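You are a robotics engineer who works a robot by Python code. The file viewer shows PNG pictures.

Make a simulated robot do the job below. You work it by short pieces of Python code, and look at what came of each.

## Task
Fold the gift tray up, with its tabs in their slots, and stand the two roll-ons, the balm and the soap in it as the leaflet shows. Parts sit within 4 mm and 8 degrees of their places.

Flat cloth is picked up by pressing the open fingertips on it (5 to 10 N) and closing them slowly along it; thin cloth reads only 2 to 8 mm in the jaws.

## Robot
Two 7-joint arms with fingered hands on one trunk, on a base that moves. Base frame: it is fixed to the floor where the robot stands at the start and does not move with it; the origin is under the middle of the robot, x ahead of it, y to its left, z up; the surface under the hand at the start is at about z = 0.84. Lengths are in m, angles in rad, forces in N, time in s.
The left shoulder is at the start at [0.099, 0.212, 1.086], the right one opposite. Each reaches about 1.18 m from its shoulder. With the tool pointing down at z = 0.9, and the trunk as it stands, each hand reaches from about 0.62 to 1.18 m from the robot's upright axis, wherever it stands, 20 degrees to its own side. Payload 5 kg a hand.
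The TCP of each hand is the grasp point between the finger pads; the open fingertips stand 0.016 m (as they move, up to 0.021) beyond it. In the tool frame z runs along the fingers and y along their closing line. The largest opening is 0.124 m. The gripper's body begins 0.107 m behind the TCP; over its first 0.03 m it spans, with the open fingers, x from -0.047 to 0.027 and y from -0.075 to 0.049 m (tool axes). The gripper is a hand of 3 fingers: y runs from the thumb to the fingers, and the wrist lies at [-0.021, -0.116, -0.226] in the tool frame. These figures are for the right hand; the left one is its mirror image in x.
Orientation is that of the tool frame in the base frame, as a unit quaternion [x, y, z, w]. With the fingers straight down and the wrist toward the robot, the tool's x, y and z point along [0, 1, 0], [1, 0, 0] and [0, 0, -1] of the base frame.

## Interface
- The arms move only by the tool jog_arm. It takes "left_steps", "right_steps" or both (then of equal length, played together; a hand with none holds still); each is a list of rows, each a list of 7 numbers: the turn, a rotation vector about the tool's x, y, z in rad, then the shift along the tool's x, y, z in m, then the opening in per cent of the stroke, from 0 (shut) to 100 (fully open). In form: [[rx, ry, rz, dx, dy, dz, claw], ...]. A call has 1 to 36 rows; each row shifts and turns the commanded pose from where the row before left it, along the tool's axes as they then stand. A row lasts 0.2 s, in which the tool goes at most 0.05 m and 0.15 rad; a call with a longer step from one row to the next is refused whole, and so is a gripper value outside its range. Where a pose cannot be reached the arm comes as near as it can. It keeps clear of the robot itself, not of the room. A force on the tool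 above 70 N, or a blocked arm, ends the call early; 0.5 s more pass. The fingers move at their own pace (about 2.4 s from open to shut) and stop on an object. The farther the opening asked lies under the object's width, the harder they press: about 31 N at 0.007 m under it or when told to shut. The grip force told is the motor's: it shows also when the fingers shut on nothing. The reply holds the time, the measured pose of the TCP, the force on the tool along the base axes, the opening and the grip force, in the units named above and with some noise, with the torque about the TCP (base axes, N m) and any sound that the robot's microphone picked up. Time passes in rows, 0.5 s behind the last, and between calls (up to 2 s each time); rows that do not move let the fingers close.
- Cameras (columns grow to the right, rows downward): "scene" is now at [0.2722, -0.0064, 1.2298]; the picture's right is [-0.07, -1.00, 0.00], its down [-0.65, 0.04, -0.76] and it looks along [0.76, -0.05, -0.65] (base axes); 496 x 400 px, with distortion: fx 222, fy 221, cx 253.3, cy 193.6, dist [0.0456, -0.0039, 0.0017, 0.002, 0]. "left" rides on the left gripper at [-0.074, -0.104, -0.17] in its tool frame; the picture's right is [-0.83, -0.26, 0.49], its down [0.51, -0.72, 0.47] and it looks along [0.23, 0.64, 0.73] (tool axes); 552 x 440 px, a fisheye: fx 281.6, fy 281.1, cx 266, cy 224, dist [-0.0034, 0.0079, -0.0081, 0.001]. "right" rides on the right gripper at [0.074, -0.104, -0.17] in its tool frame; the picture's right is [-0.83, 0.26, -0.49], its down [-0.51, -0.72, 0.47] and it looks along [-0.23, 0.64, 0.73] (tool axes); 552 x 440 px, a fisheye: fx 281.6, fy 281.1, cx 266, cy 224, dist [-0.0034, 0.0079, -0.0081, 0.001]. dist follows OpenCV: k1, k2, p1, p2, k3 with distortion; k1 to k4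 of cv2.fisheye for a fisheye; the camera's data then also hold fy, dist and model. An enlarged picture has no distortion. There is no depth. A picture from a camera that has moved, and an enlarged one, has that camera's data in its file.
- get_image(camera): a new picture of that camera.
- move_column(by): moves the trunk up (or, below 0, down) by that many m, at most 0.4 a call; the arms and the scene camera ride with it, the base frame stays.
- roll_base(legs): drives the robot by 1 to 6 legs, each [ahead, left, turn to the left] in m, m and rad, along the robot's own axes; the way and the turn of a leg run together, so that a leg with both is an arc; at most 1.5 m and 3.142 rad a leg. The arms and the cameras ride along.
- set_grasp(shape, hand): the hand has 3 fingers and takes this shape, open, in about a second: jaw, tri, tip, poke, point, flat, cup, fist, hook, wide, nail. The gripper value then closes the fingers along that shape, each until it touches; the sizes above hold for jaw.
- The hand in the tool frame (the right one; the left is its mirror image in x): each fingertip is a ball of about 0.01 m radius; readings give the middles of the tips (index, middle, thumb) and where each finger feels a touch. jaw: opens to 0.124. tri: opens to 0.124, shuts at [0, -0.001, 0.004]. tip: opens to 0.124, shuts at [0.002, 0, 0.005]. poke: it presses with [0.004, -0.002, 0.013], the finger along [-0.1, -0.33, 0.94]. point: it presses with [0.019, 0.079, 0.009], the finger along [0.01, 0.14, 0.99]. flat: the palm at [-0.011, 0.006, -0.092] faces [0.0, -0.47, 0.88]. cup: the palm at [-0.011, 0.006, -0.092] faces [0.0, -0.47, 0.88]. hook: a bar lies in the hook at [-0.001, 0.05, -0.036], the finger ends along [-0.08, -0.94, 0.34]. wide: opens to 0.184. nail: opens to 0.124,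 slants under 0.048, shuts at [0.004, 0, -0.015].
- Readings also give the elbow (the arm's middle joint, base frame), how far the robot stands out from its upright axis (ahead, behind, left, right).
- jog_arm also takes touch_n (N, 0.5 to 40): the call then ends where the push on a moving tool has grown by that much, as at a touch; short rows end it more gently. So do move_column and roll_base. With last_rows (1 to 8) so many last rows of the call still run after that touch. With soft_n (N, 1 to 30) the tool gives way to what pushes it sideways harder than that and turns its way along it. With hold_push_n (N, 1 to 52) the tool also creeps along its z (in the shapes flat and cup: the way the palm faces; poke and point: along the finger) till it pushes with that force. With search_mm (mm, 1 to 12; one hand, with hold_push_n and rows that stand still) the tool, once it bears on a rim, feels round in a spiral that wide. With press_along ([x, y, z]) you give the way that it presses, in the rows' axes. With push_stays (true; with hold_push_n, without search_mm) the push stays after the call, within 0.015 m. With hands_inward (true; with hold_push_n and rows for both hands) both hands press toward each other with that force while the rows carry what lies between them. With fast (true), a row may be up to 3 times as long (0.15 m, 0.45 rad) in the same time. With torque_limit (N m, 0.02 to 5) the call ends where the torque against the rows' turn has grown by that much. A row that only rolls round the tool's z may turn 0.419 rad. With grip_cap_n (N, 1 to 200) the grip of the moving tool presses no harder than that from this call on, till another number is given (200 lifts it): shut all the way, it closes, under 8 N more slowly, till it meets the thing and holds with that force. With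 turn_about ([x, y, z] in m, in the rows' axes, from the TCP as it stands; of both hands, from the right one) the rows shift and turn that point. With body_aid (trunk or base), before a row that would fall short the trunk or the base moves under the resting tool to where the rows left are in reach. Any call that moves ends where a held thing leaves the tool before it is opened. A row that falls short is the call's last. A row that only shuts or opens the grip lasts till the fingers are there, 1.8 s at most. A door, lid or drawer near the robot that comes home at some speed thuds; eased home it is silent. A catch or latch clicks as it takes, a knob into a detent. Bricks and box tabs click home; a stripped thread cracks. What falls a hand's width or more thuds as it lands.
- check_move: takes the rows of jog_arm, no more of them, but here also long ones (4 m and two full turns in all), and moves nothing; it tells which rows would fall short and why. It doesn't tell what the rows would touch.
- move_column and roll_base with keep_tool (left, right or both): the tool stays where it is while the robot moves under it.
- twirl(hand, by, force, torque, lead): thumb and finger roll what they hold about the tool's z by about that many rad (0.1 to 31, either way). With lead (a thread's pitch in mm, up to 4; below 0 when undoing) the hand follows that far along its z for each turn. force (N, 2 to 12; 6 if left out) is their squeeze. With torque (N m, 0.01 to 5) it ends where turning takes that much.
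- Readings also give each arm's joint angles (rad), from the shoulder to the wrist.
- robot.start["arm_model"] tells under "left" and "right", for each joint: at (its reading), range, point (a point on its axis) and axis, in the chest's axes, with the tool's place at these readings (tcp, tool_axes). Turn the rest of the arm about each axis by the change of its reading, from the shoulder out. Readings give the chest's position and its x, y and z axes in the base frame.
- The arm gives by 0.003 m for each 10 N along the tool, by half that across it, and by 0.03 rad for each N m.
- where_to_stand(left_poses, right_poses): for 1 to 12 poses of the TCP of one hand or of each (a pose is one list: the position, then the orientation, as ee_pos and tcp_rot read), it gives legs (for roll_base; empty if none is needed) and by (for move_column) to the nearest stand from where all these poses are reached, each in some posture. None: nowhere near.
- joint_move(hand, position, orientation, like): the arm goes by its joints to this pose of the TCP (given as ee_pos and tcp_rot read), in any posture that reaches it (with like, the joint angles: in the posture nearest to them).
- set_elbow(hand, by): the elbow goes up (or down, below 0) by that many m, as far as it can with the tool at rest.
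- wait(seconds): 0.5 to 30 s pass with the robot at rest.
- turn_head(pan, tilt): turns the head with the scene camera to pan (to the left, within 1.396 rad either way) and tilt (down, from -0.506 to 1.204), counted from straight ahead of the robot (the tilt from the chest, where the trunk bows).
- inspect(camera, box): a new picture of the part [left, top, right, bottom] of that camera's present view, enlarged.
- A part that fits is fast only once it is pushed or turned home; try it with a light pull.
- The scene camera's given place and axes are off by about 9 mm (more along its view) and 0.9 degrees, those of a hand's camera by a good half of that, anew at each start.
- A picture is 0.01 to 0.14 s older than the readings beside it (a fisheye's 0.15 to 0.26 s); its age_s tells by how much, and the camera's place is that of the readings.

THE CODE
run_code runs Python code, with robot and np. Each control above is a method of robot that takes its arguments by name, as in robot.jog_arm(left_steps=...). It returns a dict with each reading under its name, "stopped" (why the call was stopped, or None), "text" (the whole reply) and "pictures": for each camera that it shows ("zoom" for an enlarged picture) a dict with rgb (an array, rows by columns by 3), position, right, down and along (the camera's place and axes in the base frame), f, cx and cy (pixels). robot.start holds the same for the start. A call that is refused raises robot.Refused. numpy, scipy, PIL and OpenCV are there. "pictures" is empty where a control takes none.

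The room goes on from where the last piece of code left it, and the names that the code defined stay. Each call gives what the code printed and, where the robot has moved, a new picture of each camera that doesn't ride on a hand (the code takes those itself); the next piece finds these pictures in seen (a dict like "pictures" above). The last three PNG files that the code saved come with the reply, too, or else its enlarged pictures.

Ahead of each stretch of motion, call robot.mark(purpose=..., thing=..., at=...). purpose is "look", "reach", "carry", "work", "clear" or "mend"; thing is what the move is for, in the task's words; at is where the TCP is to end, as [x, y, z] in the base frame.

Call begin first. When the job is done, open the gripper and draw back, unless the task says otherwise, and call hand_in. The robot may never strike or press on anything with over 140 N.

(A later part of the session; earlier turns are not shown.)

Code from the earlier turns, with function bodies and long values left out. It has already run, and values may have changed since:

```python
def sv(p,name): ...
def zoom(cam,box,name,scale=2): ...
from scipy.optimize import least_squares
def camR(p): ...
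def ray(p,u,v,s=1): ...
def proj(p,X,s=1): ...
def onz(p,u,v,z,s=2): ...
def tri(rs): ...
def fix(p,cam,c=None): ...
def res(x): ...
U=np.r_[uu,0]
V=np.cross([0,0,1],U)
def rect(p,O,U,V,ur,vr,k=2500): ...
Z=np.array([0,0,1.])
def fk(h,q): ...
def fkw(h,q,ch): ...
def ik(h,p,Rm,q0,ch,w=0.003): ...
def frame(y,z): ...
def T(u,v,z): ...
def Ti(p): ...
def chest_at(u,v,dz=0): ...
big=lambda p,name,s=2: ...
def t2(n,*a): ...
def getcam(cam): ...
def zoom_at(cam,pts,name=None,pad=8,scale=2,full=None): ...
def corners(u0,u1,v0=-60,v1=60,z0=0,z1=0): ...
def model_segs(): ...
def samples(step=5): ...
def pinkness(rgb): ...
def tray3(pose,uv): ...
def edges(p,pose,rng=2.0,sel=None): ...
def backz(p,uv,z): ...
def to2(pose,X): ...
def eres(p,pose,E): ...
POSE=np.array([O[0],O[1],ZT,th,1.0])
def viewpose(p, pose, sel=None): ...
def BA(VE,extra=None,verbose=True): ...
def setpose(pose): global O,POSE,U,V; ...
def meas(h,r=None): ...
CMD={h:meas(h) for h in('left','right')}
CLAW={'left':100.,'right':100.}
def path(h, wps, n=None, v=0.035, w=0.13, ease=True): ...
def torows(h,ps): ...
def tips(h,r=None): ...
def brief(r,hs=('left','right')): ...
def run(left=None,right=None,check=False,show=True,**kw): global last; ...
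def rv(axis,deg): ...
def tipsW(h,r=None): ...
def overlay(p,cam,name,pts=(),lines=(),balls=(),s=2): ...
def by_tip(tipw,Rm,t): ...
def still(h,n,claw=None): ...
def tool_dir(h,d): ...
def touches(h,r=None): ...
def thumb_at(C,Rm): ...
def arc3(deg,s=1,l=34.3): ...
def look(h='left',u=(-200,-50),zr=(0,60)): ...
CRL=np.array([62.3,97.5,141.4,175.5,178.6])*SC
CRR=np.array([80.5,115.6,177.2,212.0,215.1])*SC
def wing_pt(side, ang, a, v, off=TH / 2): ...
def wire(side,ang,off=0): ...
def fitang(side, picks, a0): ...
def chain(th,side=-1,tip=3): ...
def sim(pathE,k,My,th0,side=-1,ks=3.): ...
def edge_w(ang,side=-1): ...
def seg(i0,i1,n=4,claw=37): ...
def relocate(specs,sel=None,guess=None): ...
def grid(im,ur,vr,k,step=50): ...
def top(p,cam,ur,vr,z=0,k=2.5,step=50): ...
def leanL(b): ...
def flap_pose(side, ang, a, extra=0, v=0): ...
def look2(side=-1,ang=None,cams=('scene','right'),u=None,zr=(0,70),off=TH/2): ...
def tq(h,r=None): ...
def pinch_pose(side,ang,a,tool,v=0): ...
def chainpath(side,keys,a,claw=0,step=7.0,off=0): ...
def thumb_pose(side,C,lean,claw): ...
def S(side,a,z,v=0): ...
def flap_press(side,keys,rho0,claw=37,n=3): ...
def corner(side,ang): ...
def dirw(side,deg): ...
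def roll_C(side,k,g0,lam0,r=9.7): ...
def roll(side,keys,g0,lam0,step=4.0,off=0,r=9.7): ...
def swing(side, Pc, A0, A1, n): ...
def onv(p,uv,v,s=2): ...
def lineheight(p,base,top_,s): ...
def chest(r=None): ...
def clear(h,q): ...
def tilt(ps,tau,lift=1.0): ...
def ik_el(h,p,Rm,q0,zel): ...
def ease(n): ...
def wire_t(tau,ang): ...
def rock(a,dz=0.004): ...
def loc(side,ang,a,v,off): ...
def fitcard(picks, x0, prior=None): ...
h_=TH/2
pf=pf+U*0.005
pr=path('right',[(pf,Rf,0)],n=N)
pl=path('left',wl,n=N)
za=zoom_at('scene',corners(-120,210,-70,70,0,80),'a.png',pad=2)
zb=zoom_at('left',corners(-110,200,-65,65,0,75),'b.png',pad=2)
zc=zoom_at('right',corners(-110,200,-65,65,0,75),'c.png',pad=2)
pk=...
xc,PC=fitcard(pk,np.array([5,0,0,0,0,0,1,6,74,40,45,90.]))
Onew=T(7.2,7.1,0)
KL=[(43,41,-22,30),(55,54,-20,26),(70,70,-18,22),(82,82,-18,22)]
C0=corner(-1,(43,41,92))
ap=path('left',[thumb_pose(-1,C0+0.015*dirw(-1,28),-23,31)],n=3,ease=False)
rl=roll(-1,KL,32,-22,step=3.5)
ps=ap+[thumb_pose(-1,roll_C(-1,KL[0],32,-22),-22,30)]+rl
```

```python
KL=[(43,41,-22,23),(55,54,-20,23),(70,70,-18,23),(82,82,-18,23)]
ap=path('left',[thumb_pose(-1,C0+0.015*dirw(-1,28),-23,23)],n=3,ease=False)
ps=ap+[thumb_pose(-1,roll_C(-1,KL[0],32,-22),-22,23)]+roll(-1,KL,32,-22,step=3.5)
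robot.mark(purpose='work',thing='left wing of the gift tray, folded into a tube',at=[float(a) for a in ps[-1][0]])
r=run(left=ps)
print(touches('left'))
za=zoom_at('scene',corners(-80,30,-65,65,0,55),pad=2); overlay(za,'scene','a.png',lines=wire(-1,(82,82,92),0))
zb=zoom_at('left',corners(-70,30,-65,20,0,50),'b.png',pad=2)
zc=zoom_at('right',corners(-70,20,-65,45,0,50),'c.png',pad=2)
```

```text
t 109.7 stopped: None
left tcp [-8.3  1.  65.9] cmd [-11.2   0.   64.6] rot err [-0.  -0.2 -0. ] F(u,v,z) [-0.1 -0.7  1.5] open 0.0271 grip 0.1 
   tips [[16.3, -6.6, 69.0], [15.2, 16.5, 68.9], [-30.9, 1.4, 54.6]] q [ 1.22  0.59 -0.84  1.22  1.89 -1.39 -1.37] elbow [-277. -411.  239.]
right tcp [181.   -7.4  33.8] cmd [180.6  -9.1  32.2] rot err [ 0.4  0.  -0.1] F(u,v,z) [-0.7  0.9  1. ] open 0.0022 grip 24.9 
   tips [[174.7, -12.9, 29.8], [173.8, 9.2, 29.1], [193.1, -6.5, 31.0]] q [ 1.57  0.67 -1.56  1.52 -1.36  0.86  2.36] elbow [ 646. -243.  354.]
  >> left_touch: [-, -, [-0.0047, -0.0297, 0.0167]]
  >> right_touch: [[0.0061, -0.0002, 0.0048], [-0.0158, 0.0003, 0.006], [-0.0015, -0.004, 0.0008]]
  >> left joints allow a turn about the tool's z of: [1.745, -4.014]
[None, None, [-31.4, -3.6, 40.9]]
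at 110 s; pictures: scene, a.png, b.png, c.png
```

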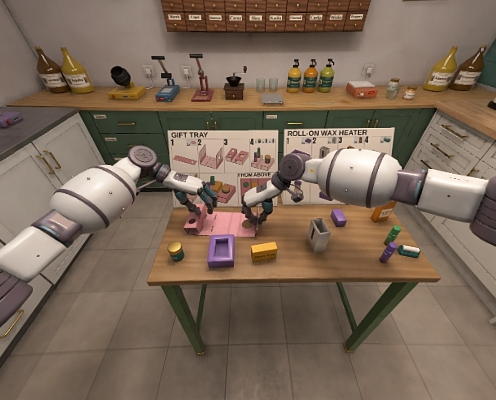

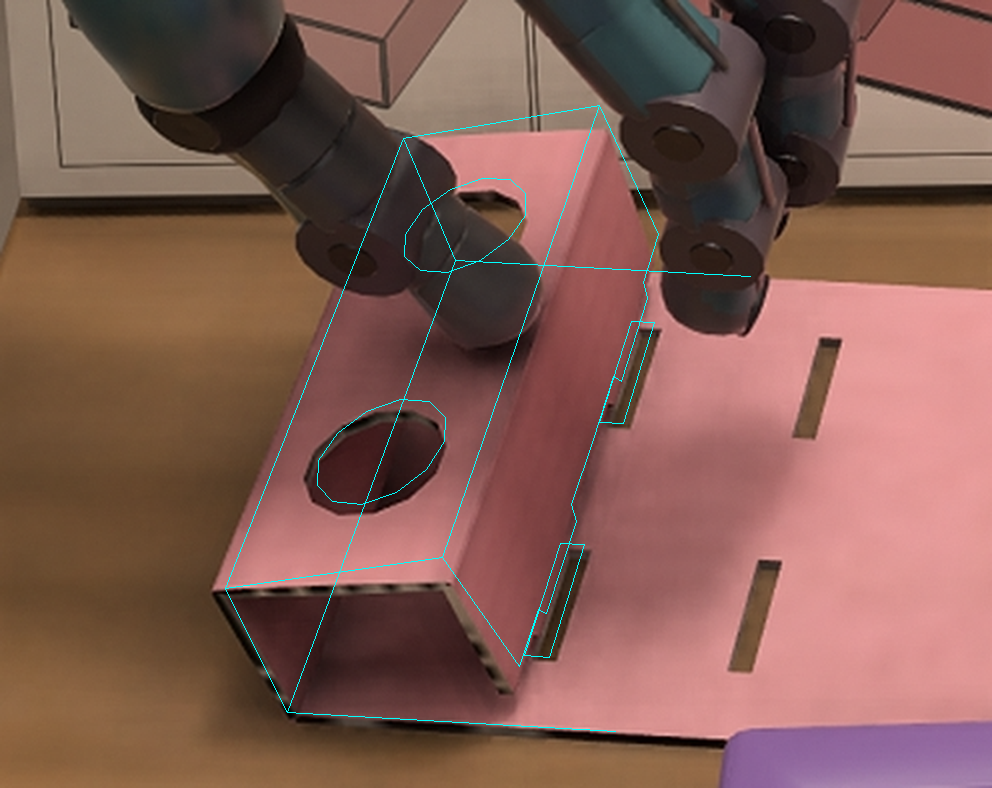

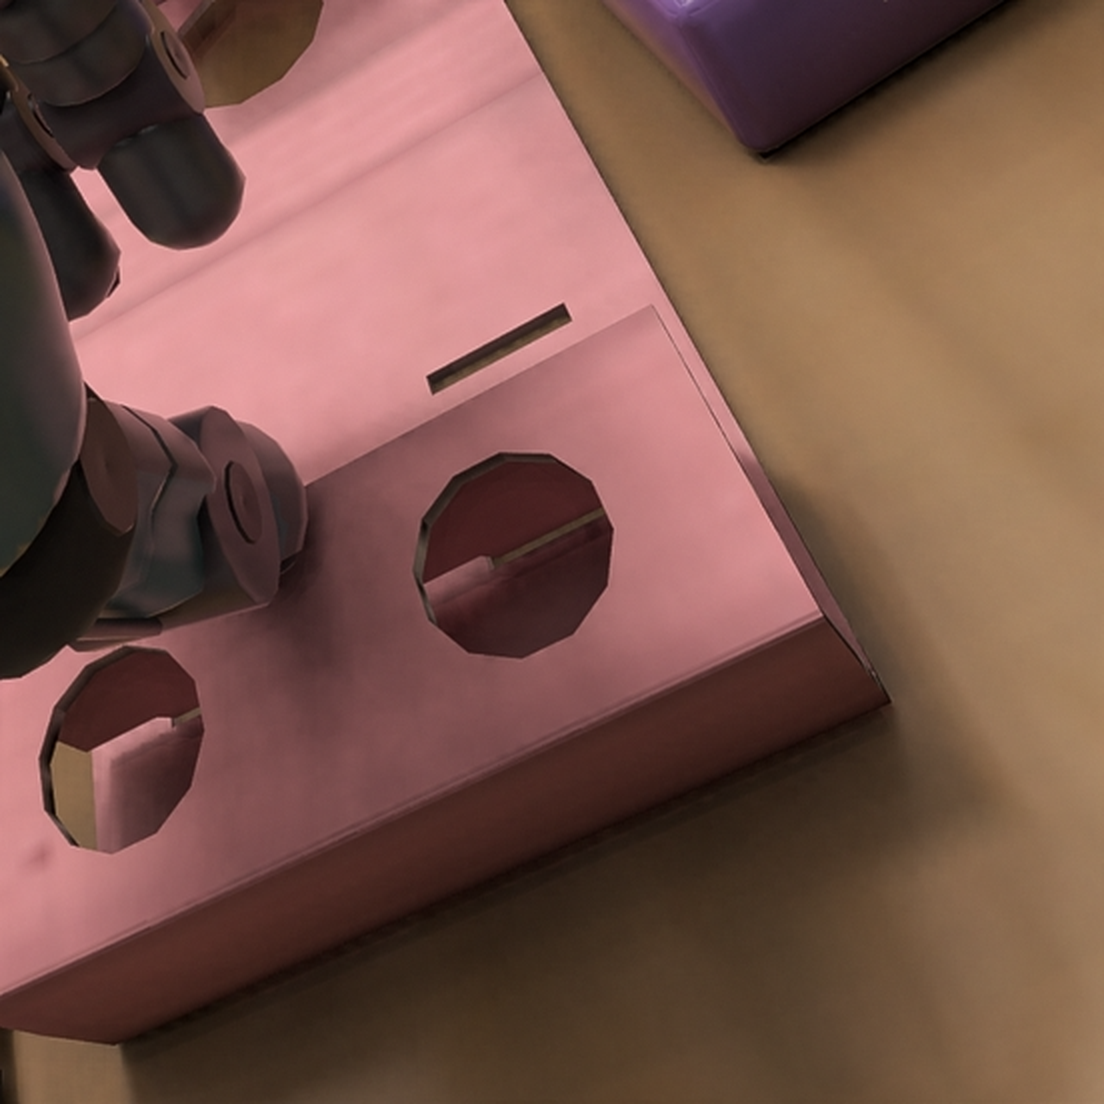

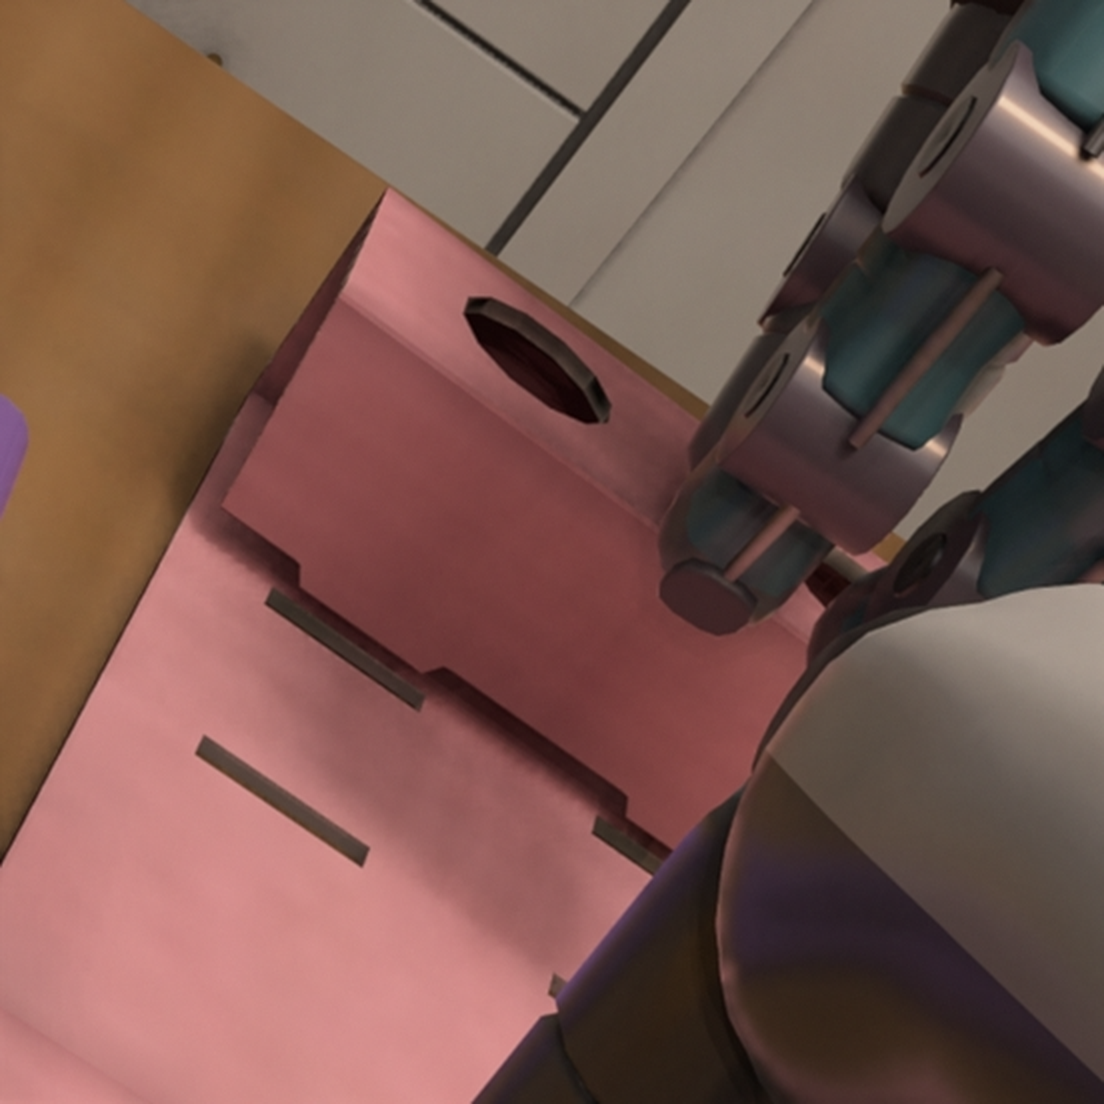

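```python
def fitrel(picks,side,a0,cams):
    # per-camera shift of the card (u,v), common angles
    def P(x,c,s,a,v,o):
        i=cams.index(c); return wing_pt(s,x[:3] if s==side else (0,0,0),a,v,o)+(U*x[3+2*i]+V*x[4+2*i])/1000
    f=lambda x:np.concatenate([(proj(fix(p,c),P(x,c,s,a,v,o),2)[0]-np.array(uv))/(p['f']*2/np.linalg.norm(P(x,c,s,a,v,o)-p['position'])/1000) for p,c,uv,s,a,v,o in picks])
    s=least_squares(f,np.r_[a0,np.zeros(2*len(cams))]); print(s.x.round(1)); print('res',s.fun.round(1).reshape(-1,2).tolist())
    cr=CRL if side<0 else CRR; print('tab tip',Ti(wing_pt(side,s.x[:3],cr[4],0,0)).round(1),'corner',Ti(corner(side,s.x[:3])).round(1)); return s.x
pk=[(za,'scene',(216,592),-1,CRL[1],-59.7,-h_),(za,'scene',(451,584),-1,CRL[2],-59.7,-h_),(za,'scene',(511,693),-1,CRL[3],-56.8,-h_),(za,'scene',(603,129),-1,CRL[2],59.7,-h_),(za,'scene',(293,716),-1,CRL[0],-59.7,0),(za,'scene',(755,616),1,18.8,-30,h_),(za,'scene',(817,388),1,18.8,30,h_),
(zc,'right',(386,187),-1,CRL[1],-59.7,-h_),(zc,'right',(343,292),-1,CRL[2],-59.7,-h_),(zc,'right',(222,507),-1,CRL[3],-56.8,-h_),(zc,'right',(299,586),-1,CRL[4],-41.5,-h_),(zc,'right',(423,673),-1,CRL[4],-18.5,-h_),(zc,'right',(345,650),-1,18.8,-30,h_),(zc,'right',(282,801),1,18.8,-30,h_),(zc,'right',(252,394),-1,CRL[0],-59.7,h_),
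(zb,'left',(822,613),-1,CRL[1],-59.7,-h_),(zb,'left',(652,306),-1,CRL[2],-59.7,-h_),(zb,'left',(890,702),-1,CRL[0],-59.7,-h_),(zb,'left',(499,348),1,18.8,-30,h_),(zb,'left',(513,555),-1,120.5,-30,-h_),(zb,'left',(121,750),-1,120.5,30,-h_)]
xa=fitrel(pk,-1,[82,88,92],['scene','right','left'])
```

```text
[78.2 94.  91.9  1.7 -1.   1.9  0.5  1.4  0.3]
res [[-0.3, 0.5], [-0.5, -0.4], [-0.4, 0.3], [0.4, -0.1], [0.4, 0.2], [0.1, -0.2], [0.2, -0.4], [0.0, 0.8], [-0.0, 0.1], [-0.4, 0.1], [-0.6, -0.1], [-0.0, 0.4], [0.3, 0.0], [0.1, 0.3], [0.7, -1.6], [0.9, 1.4], [0.1, -0.0], [0.4, 0.1], [-0.5, -0.1], [-0.5, -0.9], [-0.8, -0.9]]
tab tip [-22.3  -0.    2.3] corner [-26.1   0.   39.4]
at 110 s; pictures: none, as the robot has not moved
```

```python
def nudge(h,ds,**kw):
    p,Rm=CMD[h]; return run(**{h:[(p+(U*a+V*b+Z*c)/1000,Rm,CLAW[h]) for a,b,c in ds]},**kw)
robot.mark(purpose='work',thing='left tabs into their slots',at=[float(a) for a in meas('left')[0]+U*0.007-Z*0.006])
r=nudge('left',[(2.2,0,-0.3),(4.2,0,-0.9),(5.2,0,-1.8)])
zc=zoom_at('right',corners(-30,0,-60,20,0,15),'c.png',pad=2)
za=zoom_at('scene',corners(-80,30,-65,65,0,55),pad=2); big(za,'a.png')
```

```text
t 110.8 stopped: None
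left tcp [-6.4 -0.5 62.3] cmd [-6.   0.  62.8] rot err [-0.1 -0.1 -0. ] F(u,v,z) [-0.4  0.4  1.7] open 0.0291 grip 0.0 
   tips [[18.3, -8.1, 65.5], [17.2, 15.0, 65.4], [-30.6, -0.5, 51.5]] q [ 1.22  0.59 -0.84  1.22  1.88 -1.39 -1.37] elbow [-276. -410.  236.]
right tcp [181.   -7.5  33.7] cmd [180.6  -9.1  32.2] rot err [ 0.4  0.  -0.1] F(u,v,z) [-0.2  0.4  1.5] open 0.0015 grip 24.6 
   tips [[174.6, -13.0, 29.7], [173.7, 9.1, 29.0], [193.0, -6.5, 30.9]] q [ 1.57  0.67 -1.56  1.52 -1.36  0.86  2.36] elbow [ 646. -243.  354.]
  >> left_touch: [-, -, [-0.0051, -0.0298, 0.0164]]
  >> right_touch: [[0.0059, -0.0007, 0.0052], [-0.0155, 0.0003, 0.0053], [-0.0011, -0.0035, 0.0013]]
  >> left joints allow a turn about the tool's z of: [1.745, -4.014]
at 111 s; pictures: scene, c.png, a.png
```

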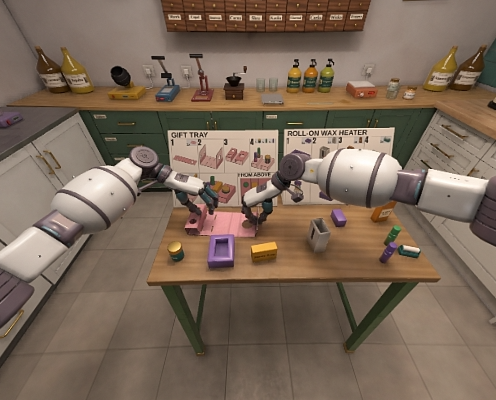

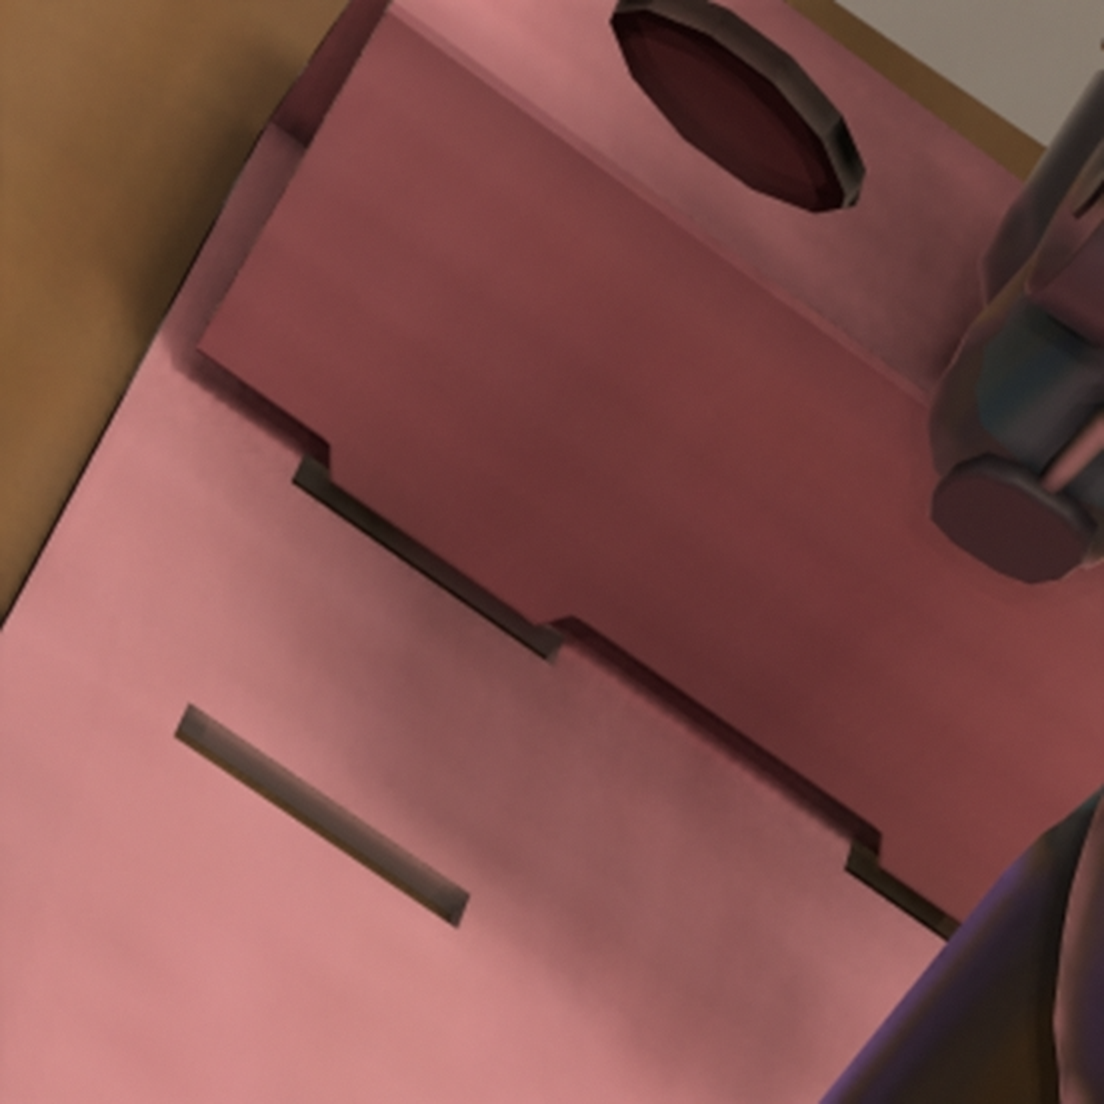

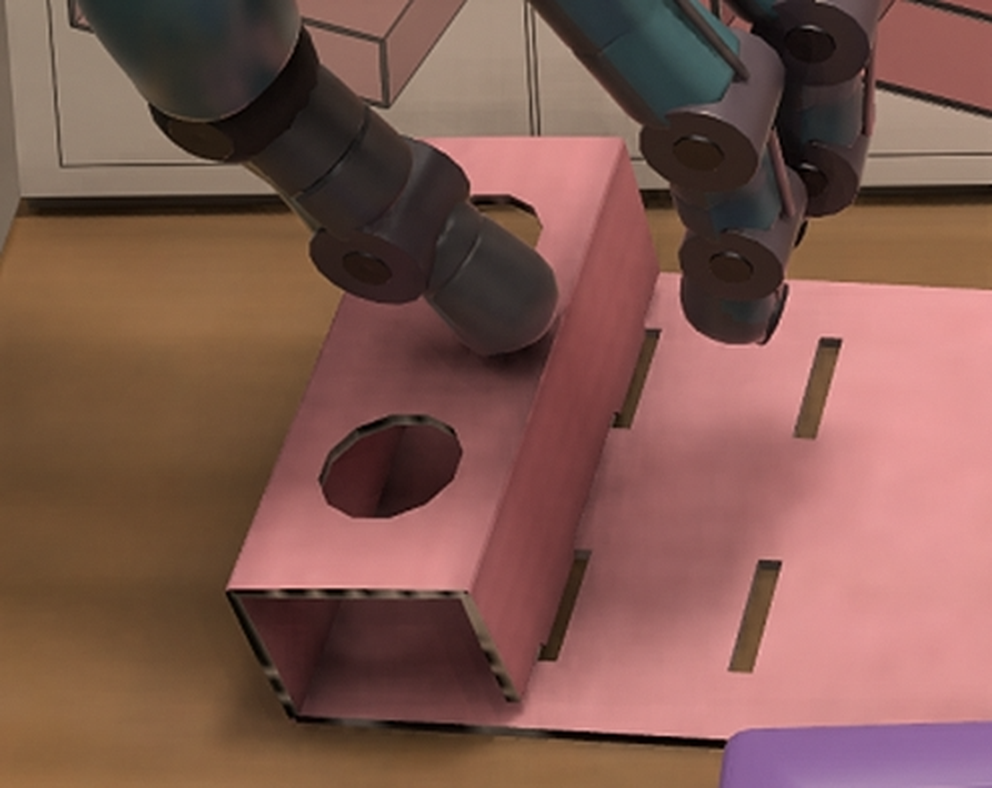

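```python
pk=[(za,'scene',(227,590),-1,CRL[1],-59.7,-h_),(za,'scene',(469,591),-1,CRL[2],-59.7,-h_),(za,'scene',(521,700),-1,CRL[3],-56.8,-h_),(za,'scene',(622,138),-1,CRL[2],59.7,-h_),(za,'scene',(293,716),-1,CRL[0],-59.7,0),(za,'scene',(755,616),1,18.8,-30,h_),(za,'scene',(817,388),1,18.8,30,h_),
(zc,'right',(388,8),-1,CRL[2],-59.7,-h_),(zc,'right',(197,346),-1,CRL[3],-56.8,-h_),(zc,'right',(329,477),-1,CRL[4],-41.5,-h_),(zc,'right',(539,623),-1,CRL[4],-18.5,-h_),(zc,'right',(428,559),-1,18.8,-30,h_),(zc,'right',(323,815),1,18.8,-30,h_),(zc,'right',(272,122),-1,CRL[0],-59.7,h_)]
xa=fitrel(pk,-1,[82,88,92],['scene','right'])
r=robot.get_image(camera='left'); print([k for k in r.keys()][:40])
zb=zoom_at('left',corners(-35,-10,-45,0,0,10),'b.png',pad=2)
```

```text
[83.3 92.4 91.8  1.3 -0.9  2.3  0.4]
res [[0.5, 0.5], [-0.1, -0.1], [-0.7, 0.6], [0.1, -0.3], [0.2, 0.0], [-0.1, -0.3], [-0.0, -0.5], [0.7, -0.7], [-0.2, 0.2], [-0.6, 0.1], [-0.0, 0.6], [0.1, 0.2], [-0.2, 0.5], [0.3, -1.0]]
tab tip [-21.1   0.   -0.1] corner [-22.7   0.   37.2]
['stopped', 'text', 'taken', 'pictures']
at 111 s; pictures: b.png
```

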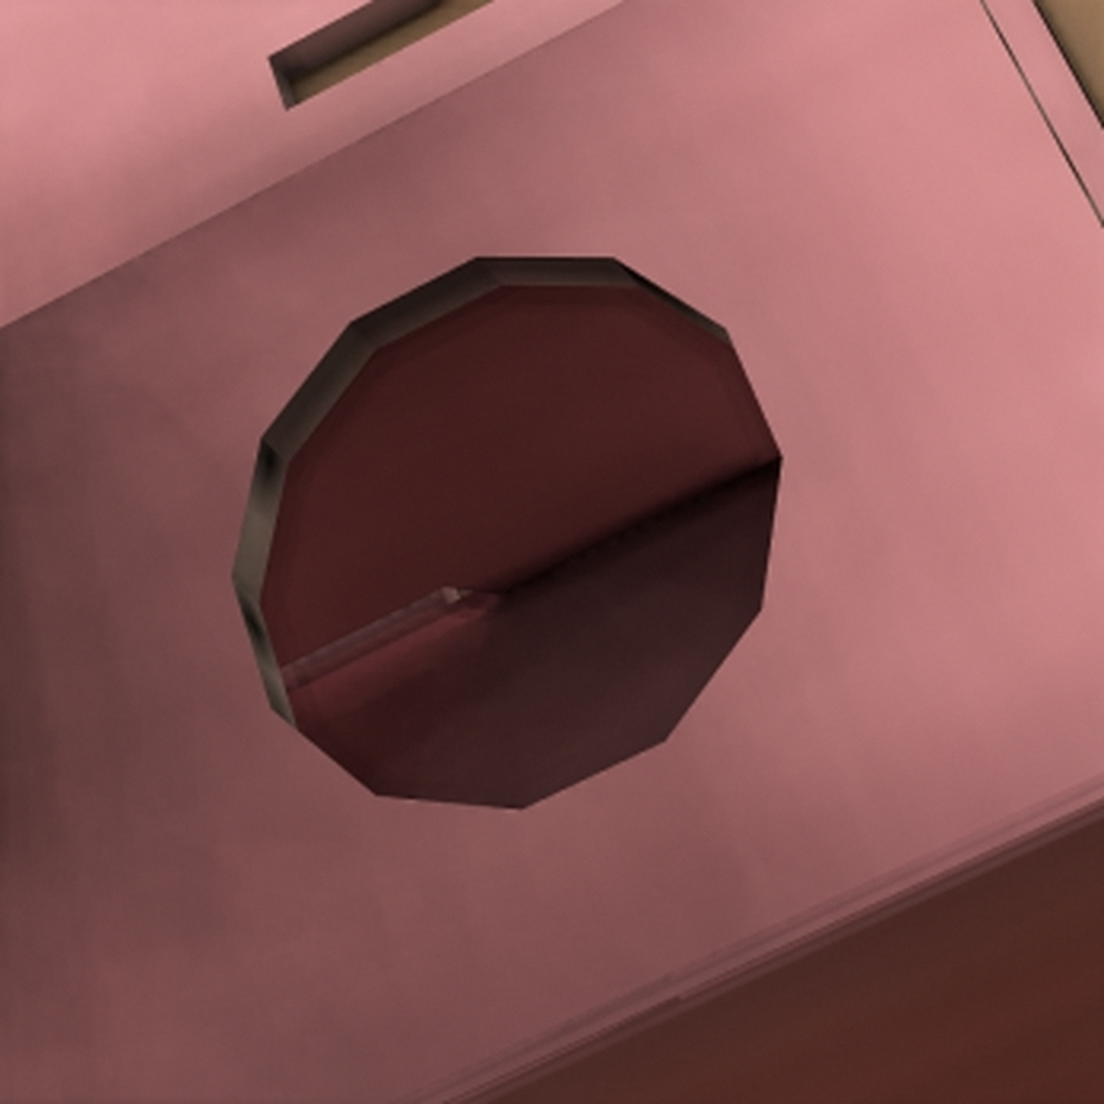

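```python
r=nudge('left',[(1.9,0,0.6),(3.5,0,0.5),(4.0,0,-0.5),(4.2,0,-2.0),(4.2,0,-3.5),(4.2,0,-5),(4.2,0,-6.5),(4.2,0,-8),(4.2,0,-9.5)],touch_n=9)
zc=zoom_at('right',corners(-65,0,-60,20,0,38),'c.png',pad=2)
za=zoom_at('scene',corners(-80,30,-65,65,0,55),pad=2); big(za,'a.png')
```

```text
t 113.2 stopped: stopped in row 9 (left hand): the force on the tool changed by as much as was asked; the commanded pose now lies on the row's line, as far along as the tool got
left tcp [-2.1  0.9 63.6] cmd [-2.1  0.9 63.6] rot err [0. 0. 0.] F(u,v,z) [-0.2 -0.5  6.3] open 0.0279 grip 0.0 
   tips [[22.6, -6.7, 66.6], [21.5, 16.4, 66.6], [-25.6, 1.8, 51.8]] q [ 1.21  0.58 -0.84  1.23  1.88 -1.38 -1.36] elbow [-273. -411.  236.]
right tcp [181.   -7.9  34.1] cmd [180.6  -9.1  32.2] rot err [ 0.3 -0.1 -0.1] F(u,v,z) [-0.3  0.2  0. ] open 0.0015 grip 25.3 
   tips [[174.6, -13.4, 30.0], [173.7, 8.7, 29.4], [193.0, -7.0, 31.3]] q [ 1.57  0.67 -1.56  1.52 -1.36  0.86  2.36] elbow [ 646. -243.  354.]
  >> left_touch: [-, -, [-0.0053, -0.031, 0.017]]
  >> right_touch: [[0.0059, 0.0001, 0.0047], [-0.0158, 0.0005, 0.0049], [-0.0002, -0.0037, 0.001]]
  >> left joints allow a turn about the tool's z of: [1.745, -4.014]
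  >> stopped in row 9 (left hand): the force on the tool changed by as much as was asked; the commanded pose now lies on the row's line, as far along as the tool got
at 113 s; pictures: scene, c.png, a.png
```

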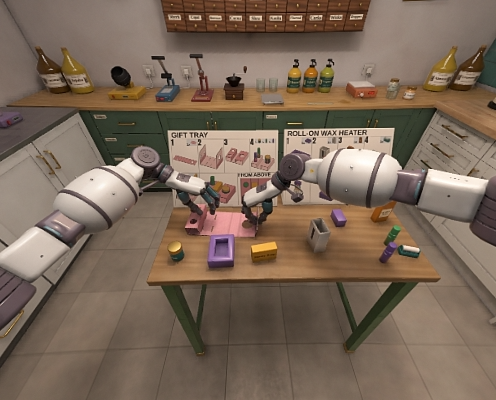

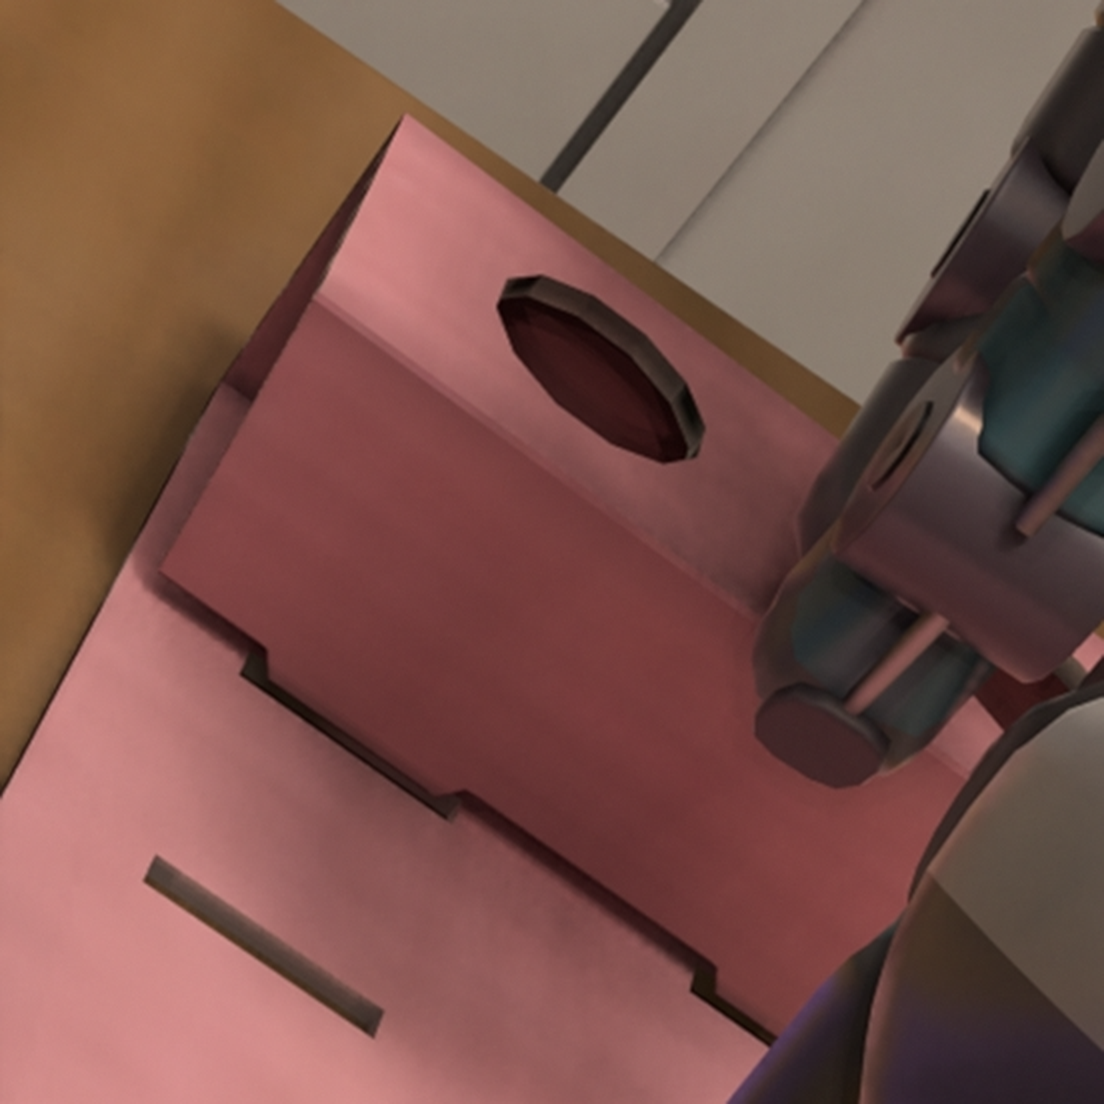

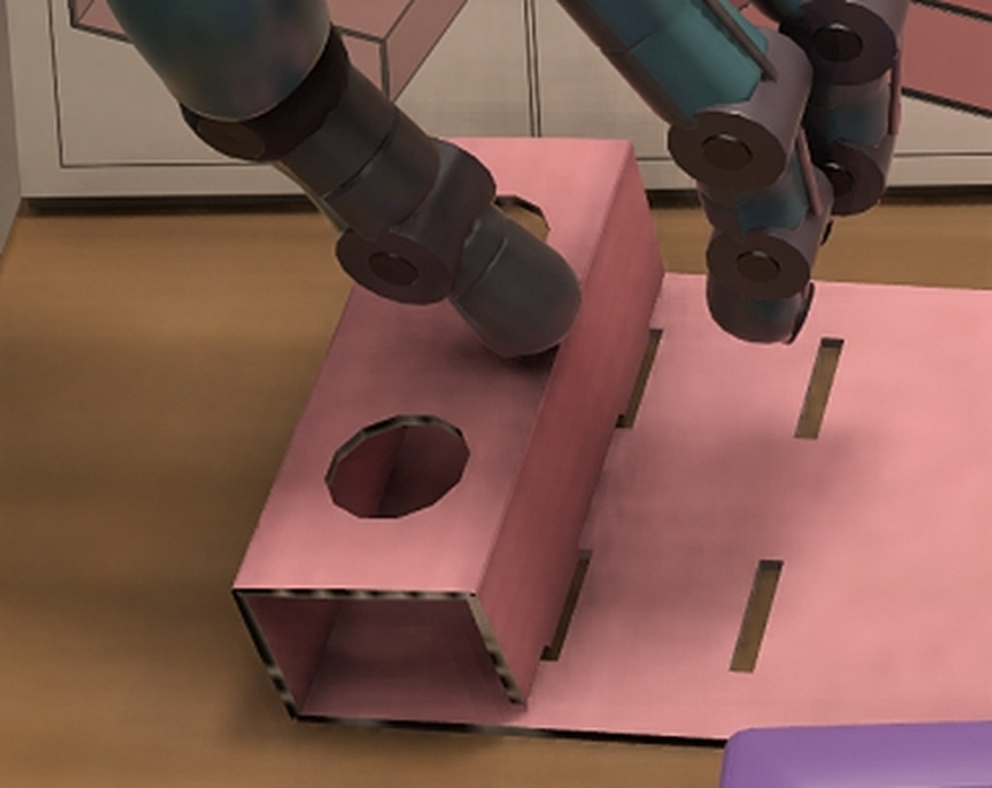

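```python
pk=[(za,'scene',(233,590),-1,CRL[1],-59.7,-h_),(za,'scene',(476,592),-1,CRL[2],-59.7,-h_),(za,'scene',(527,704),-1,CRL[3],-56.8,-h_),(za,'scene',(629,140),-1,CRL[2],59.7,-h_),(za,'scene',(295,716),-1,CRL[0],-59.7,0),(za,'scene',(757,616),1,18.8,-30,h_),(za,'scene',(819,388),1,18.8,30,h_),
(zc,'right',(405,114),-1,CRL[1],-59.7,-h_),(zc,'right',(315,295),-1,CRL[2],-59.7,-h_),(zc,'right',(159,569),-1,CRL[3],-56.8,-h_),(zc,'right',(268,682),-1,CRL[4],-41.5,-h_),(zc,'right',(442,799),-1,CRL[4],-18.5,-h_),(zc,'right',(350,735),-1,18.8,-30,h_),(zc,'right',(264,946),1,18.8,-30,h_),(zc,'right',(222,380),-1,CRL[0],-59.7,h_)]
xa=fitrel(pk,-1,[82,88,92],['scene','right'])
zb=zoom_at('left',corners(-30,-15,-42,-8,0,6),'b.png',pad=2)
zc2=zoom_at('right',corners(-24,-14,-48,-12,0,5),'c.png',pad=1)
za2=zoom_at('scene',corners(-30,-10,-62,-10,0,12),'a.png',pad=1)
print(touches('left'),tq('left'))
```

```text
[84.6 91.9 91.   1.7 -0.9  4.8  0.4]
res [[0.6, 0.5], [-0.1, 0.1], [-0.5, 0.2], [-0.1, -0.2], [0.3, 0.1], [-0.1, -0.3], [-0.1, -0.4], [-0.2, 0.1], [0.7, -0.7], [-0.3, 0.4], [-0.7, -0.4], [-0.4, 0.4], [0.3, 0.5], [-0.0, 0.6], [0.7, -1.1]]
tab tip [-20.3   0.   -0.6] corner [-21.9  -0.   36.7]
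[None, None, [-26.4, -4.3, 37.9]] [-0.035  0.117 -0.01 ]
at 113 s; pictures: b.png, c.png, a.png
```

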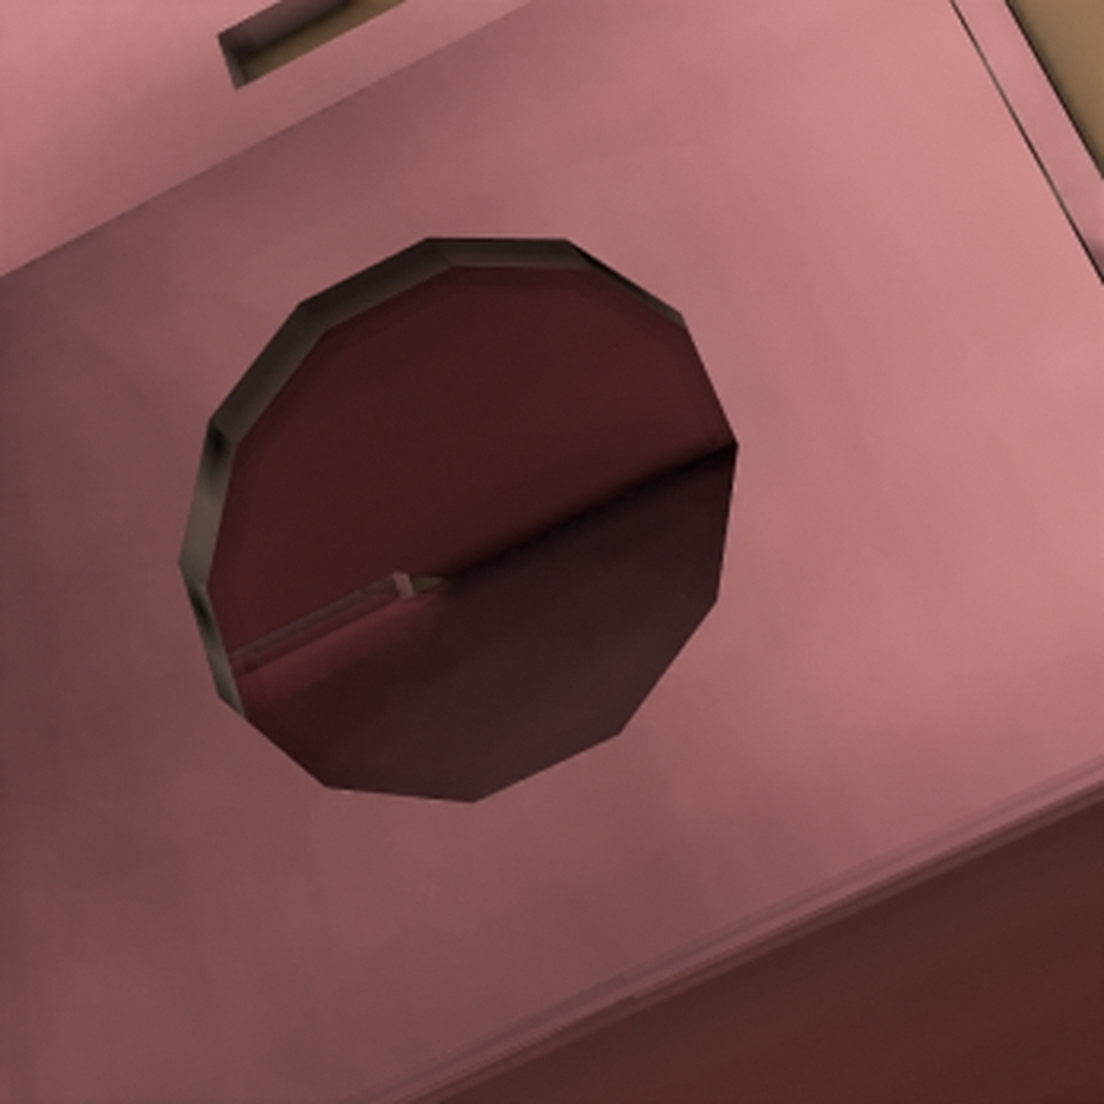

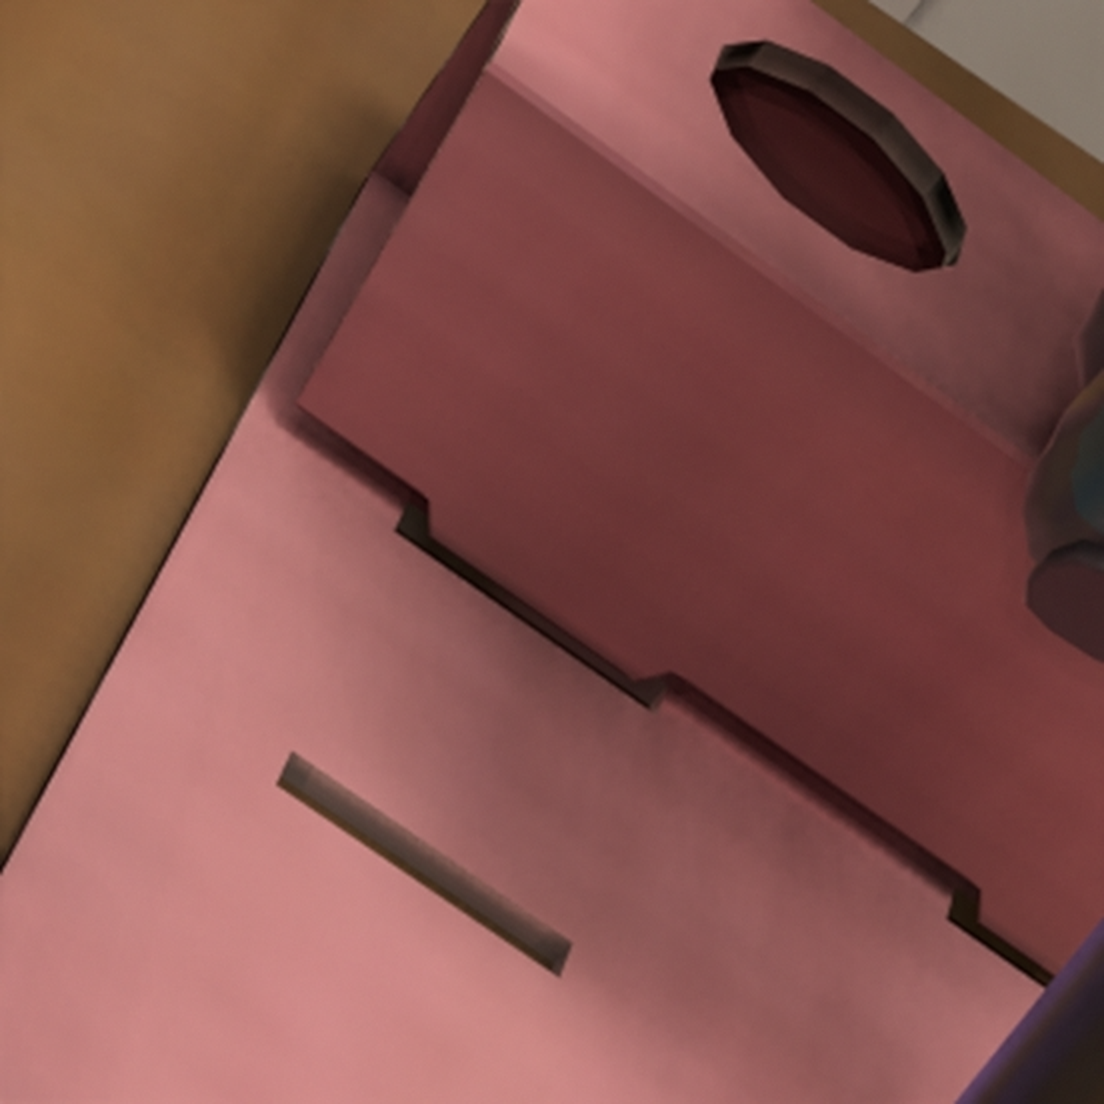

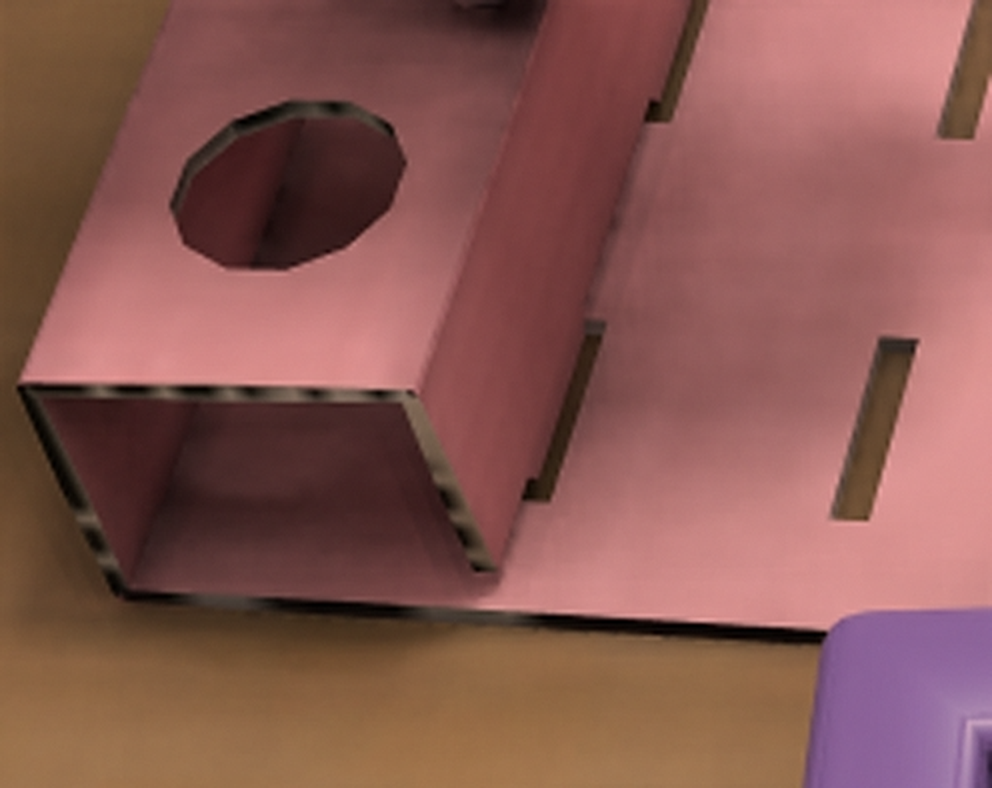

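```python
r=nudge('left',[(0.6,0,-1.0),(1.0,0,-2.5),(1.2,0,-4.0),(1.2,0,-5.5),(1.2,0,-7.0)],touch_n=11)
zb=zoom_at('left',corners(-30,-15,-42,-8,0,6),'b.png',pad=2)
zc=zoom_at('right',corners(-65,0,-60,20,0,38),'c.png',pad=2)
za=zoom_at('scene',corners(-80,30,-65,65,0,55),pad=2); big(za,'a.png')
print(touches('left'))
```

```text
t 115.2 stopped: stopped in row 5 (left hand): the force on the tool changed by as much as was asked; the commanded pose now lies on the row's line, as far along as the tool got
left tcp [ 0.1  0.1 60. ] cmd [ 0.1  0.1 60. ] rot err [0. 0. 0.] F(u,v,z) [1.8 1.  4.8] open 0.0282 grip 0.1 
   tips [[24.7, -7.6, 63.0], [23.7, 15.5, 63.0], [-23.4, 1.1, 48.2]] q [ 1.21  0.58 -0.84  1.23  1.87 -1.38 -1.36] elbow [-272. -412.  235.]
right tcp [181.1  -7.4  33.6] cmd [180.6  -9.1  32.2] rot err [ 0.3 -0.1 -0.1] F(u,v,z) [-0.4  0.6  0.7] open 0.0015 grip 24.8 
   tips [[174.8, -12.9, 29.5], [173.9, 9.2, 28.9], [193.2, -6.4, 30.8]] q [ 1.57  0.67 -1.56  1.52 -1.36  0.86  2.36] elbow [ 646. -243.  354.]
  >> left_touch: [-, -, [-0.0056, -0.0306, 0.0159]]
  >> right_touch: [[0.0062, 0.0004, 0.0047], [-0.0152, 0.0002, 0.0068], [-0.001, -0.0034, 0.0011]]
  >> left joints allow a turn about the tool's z of: [1.745, -4.014]
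  >> heard: click, click
  >> stopped in row 5 (left hand): the force on the tool changed by as much as was asked; the commanded pose now lies on the row's line, as far along as the tool got
[None, None, [-24.2, -5.3, 35.5]]
at 115 s; pictures: scene, b.png, c.png, a.png
```

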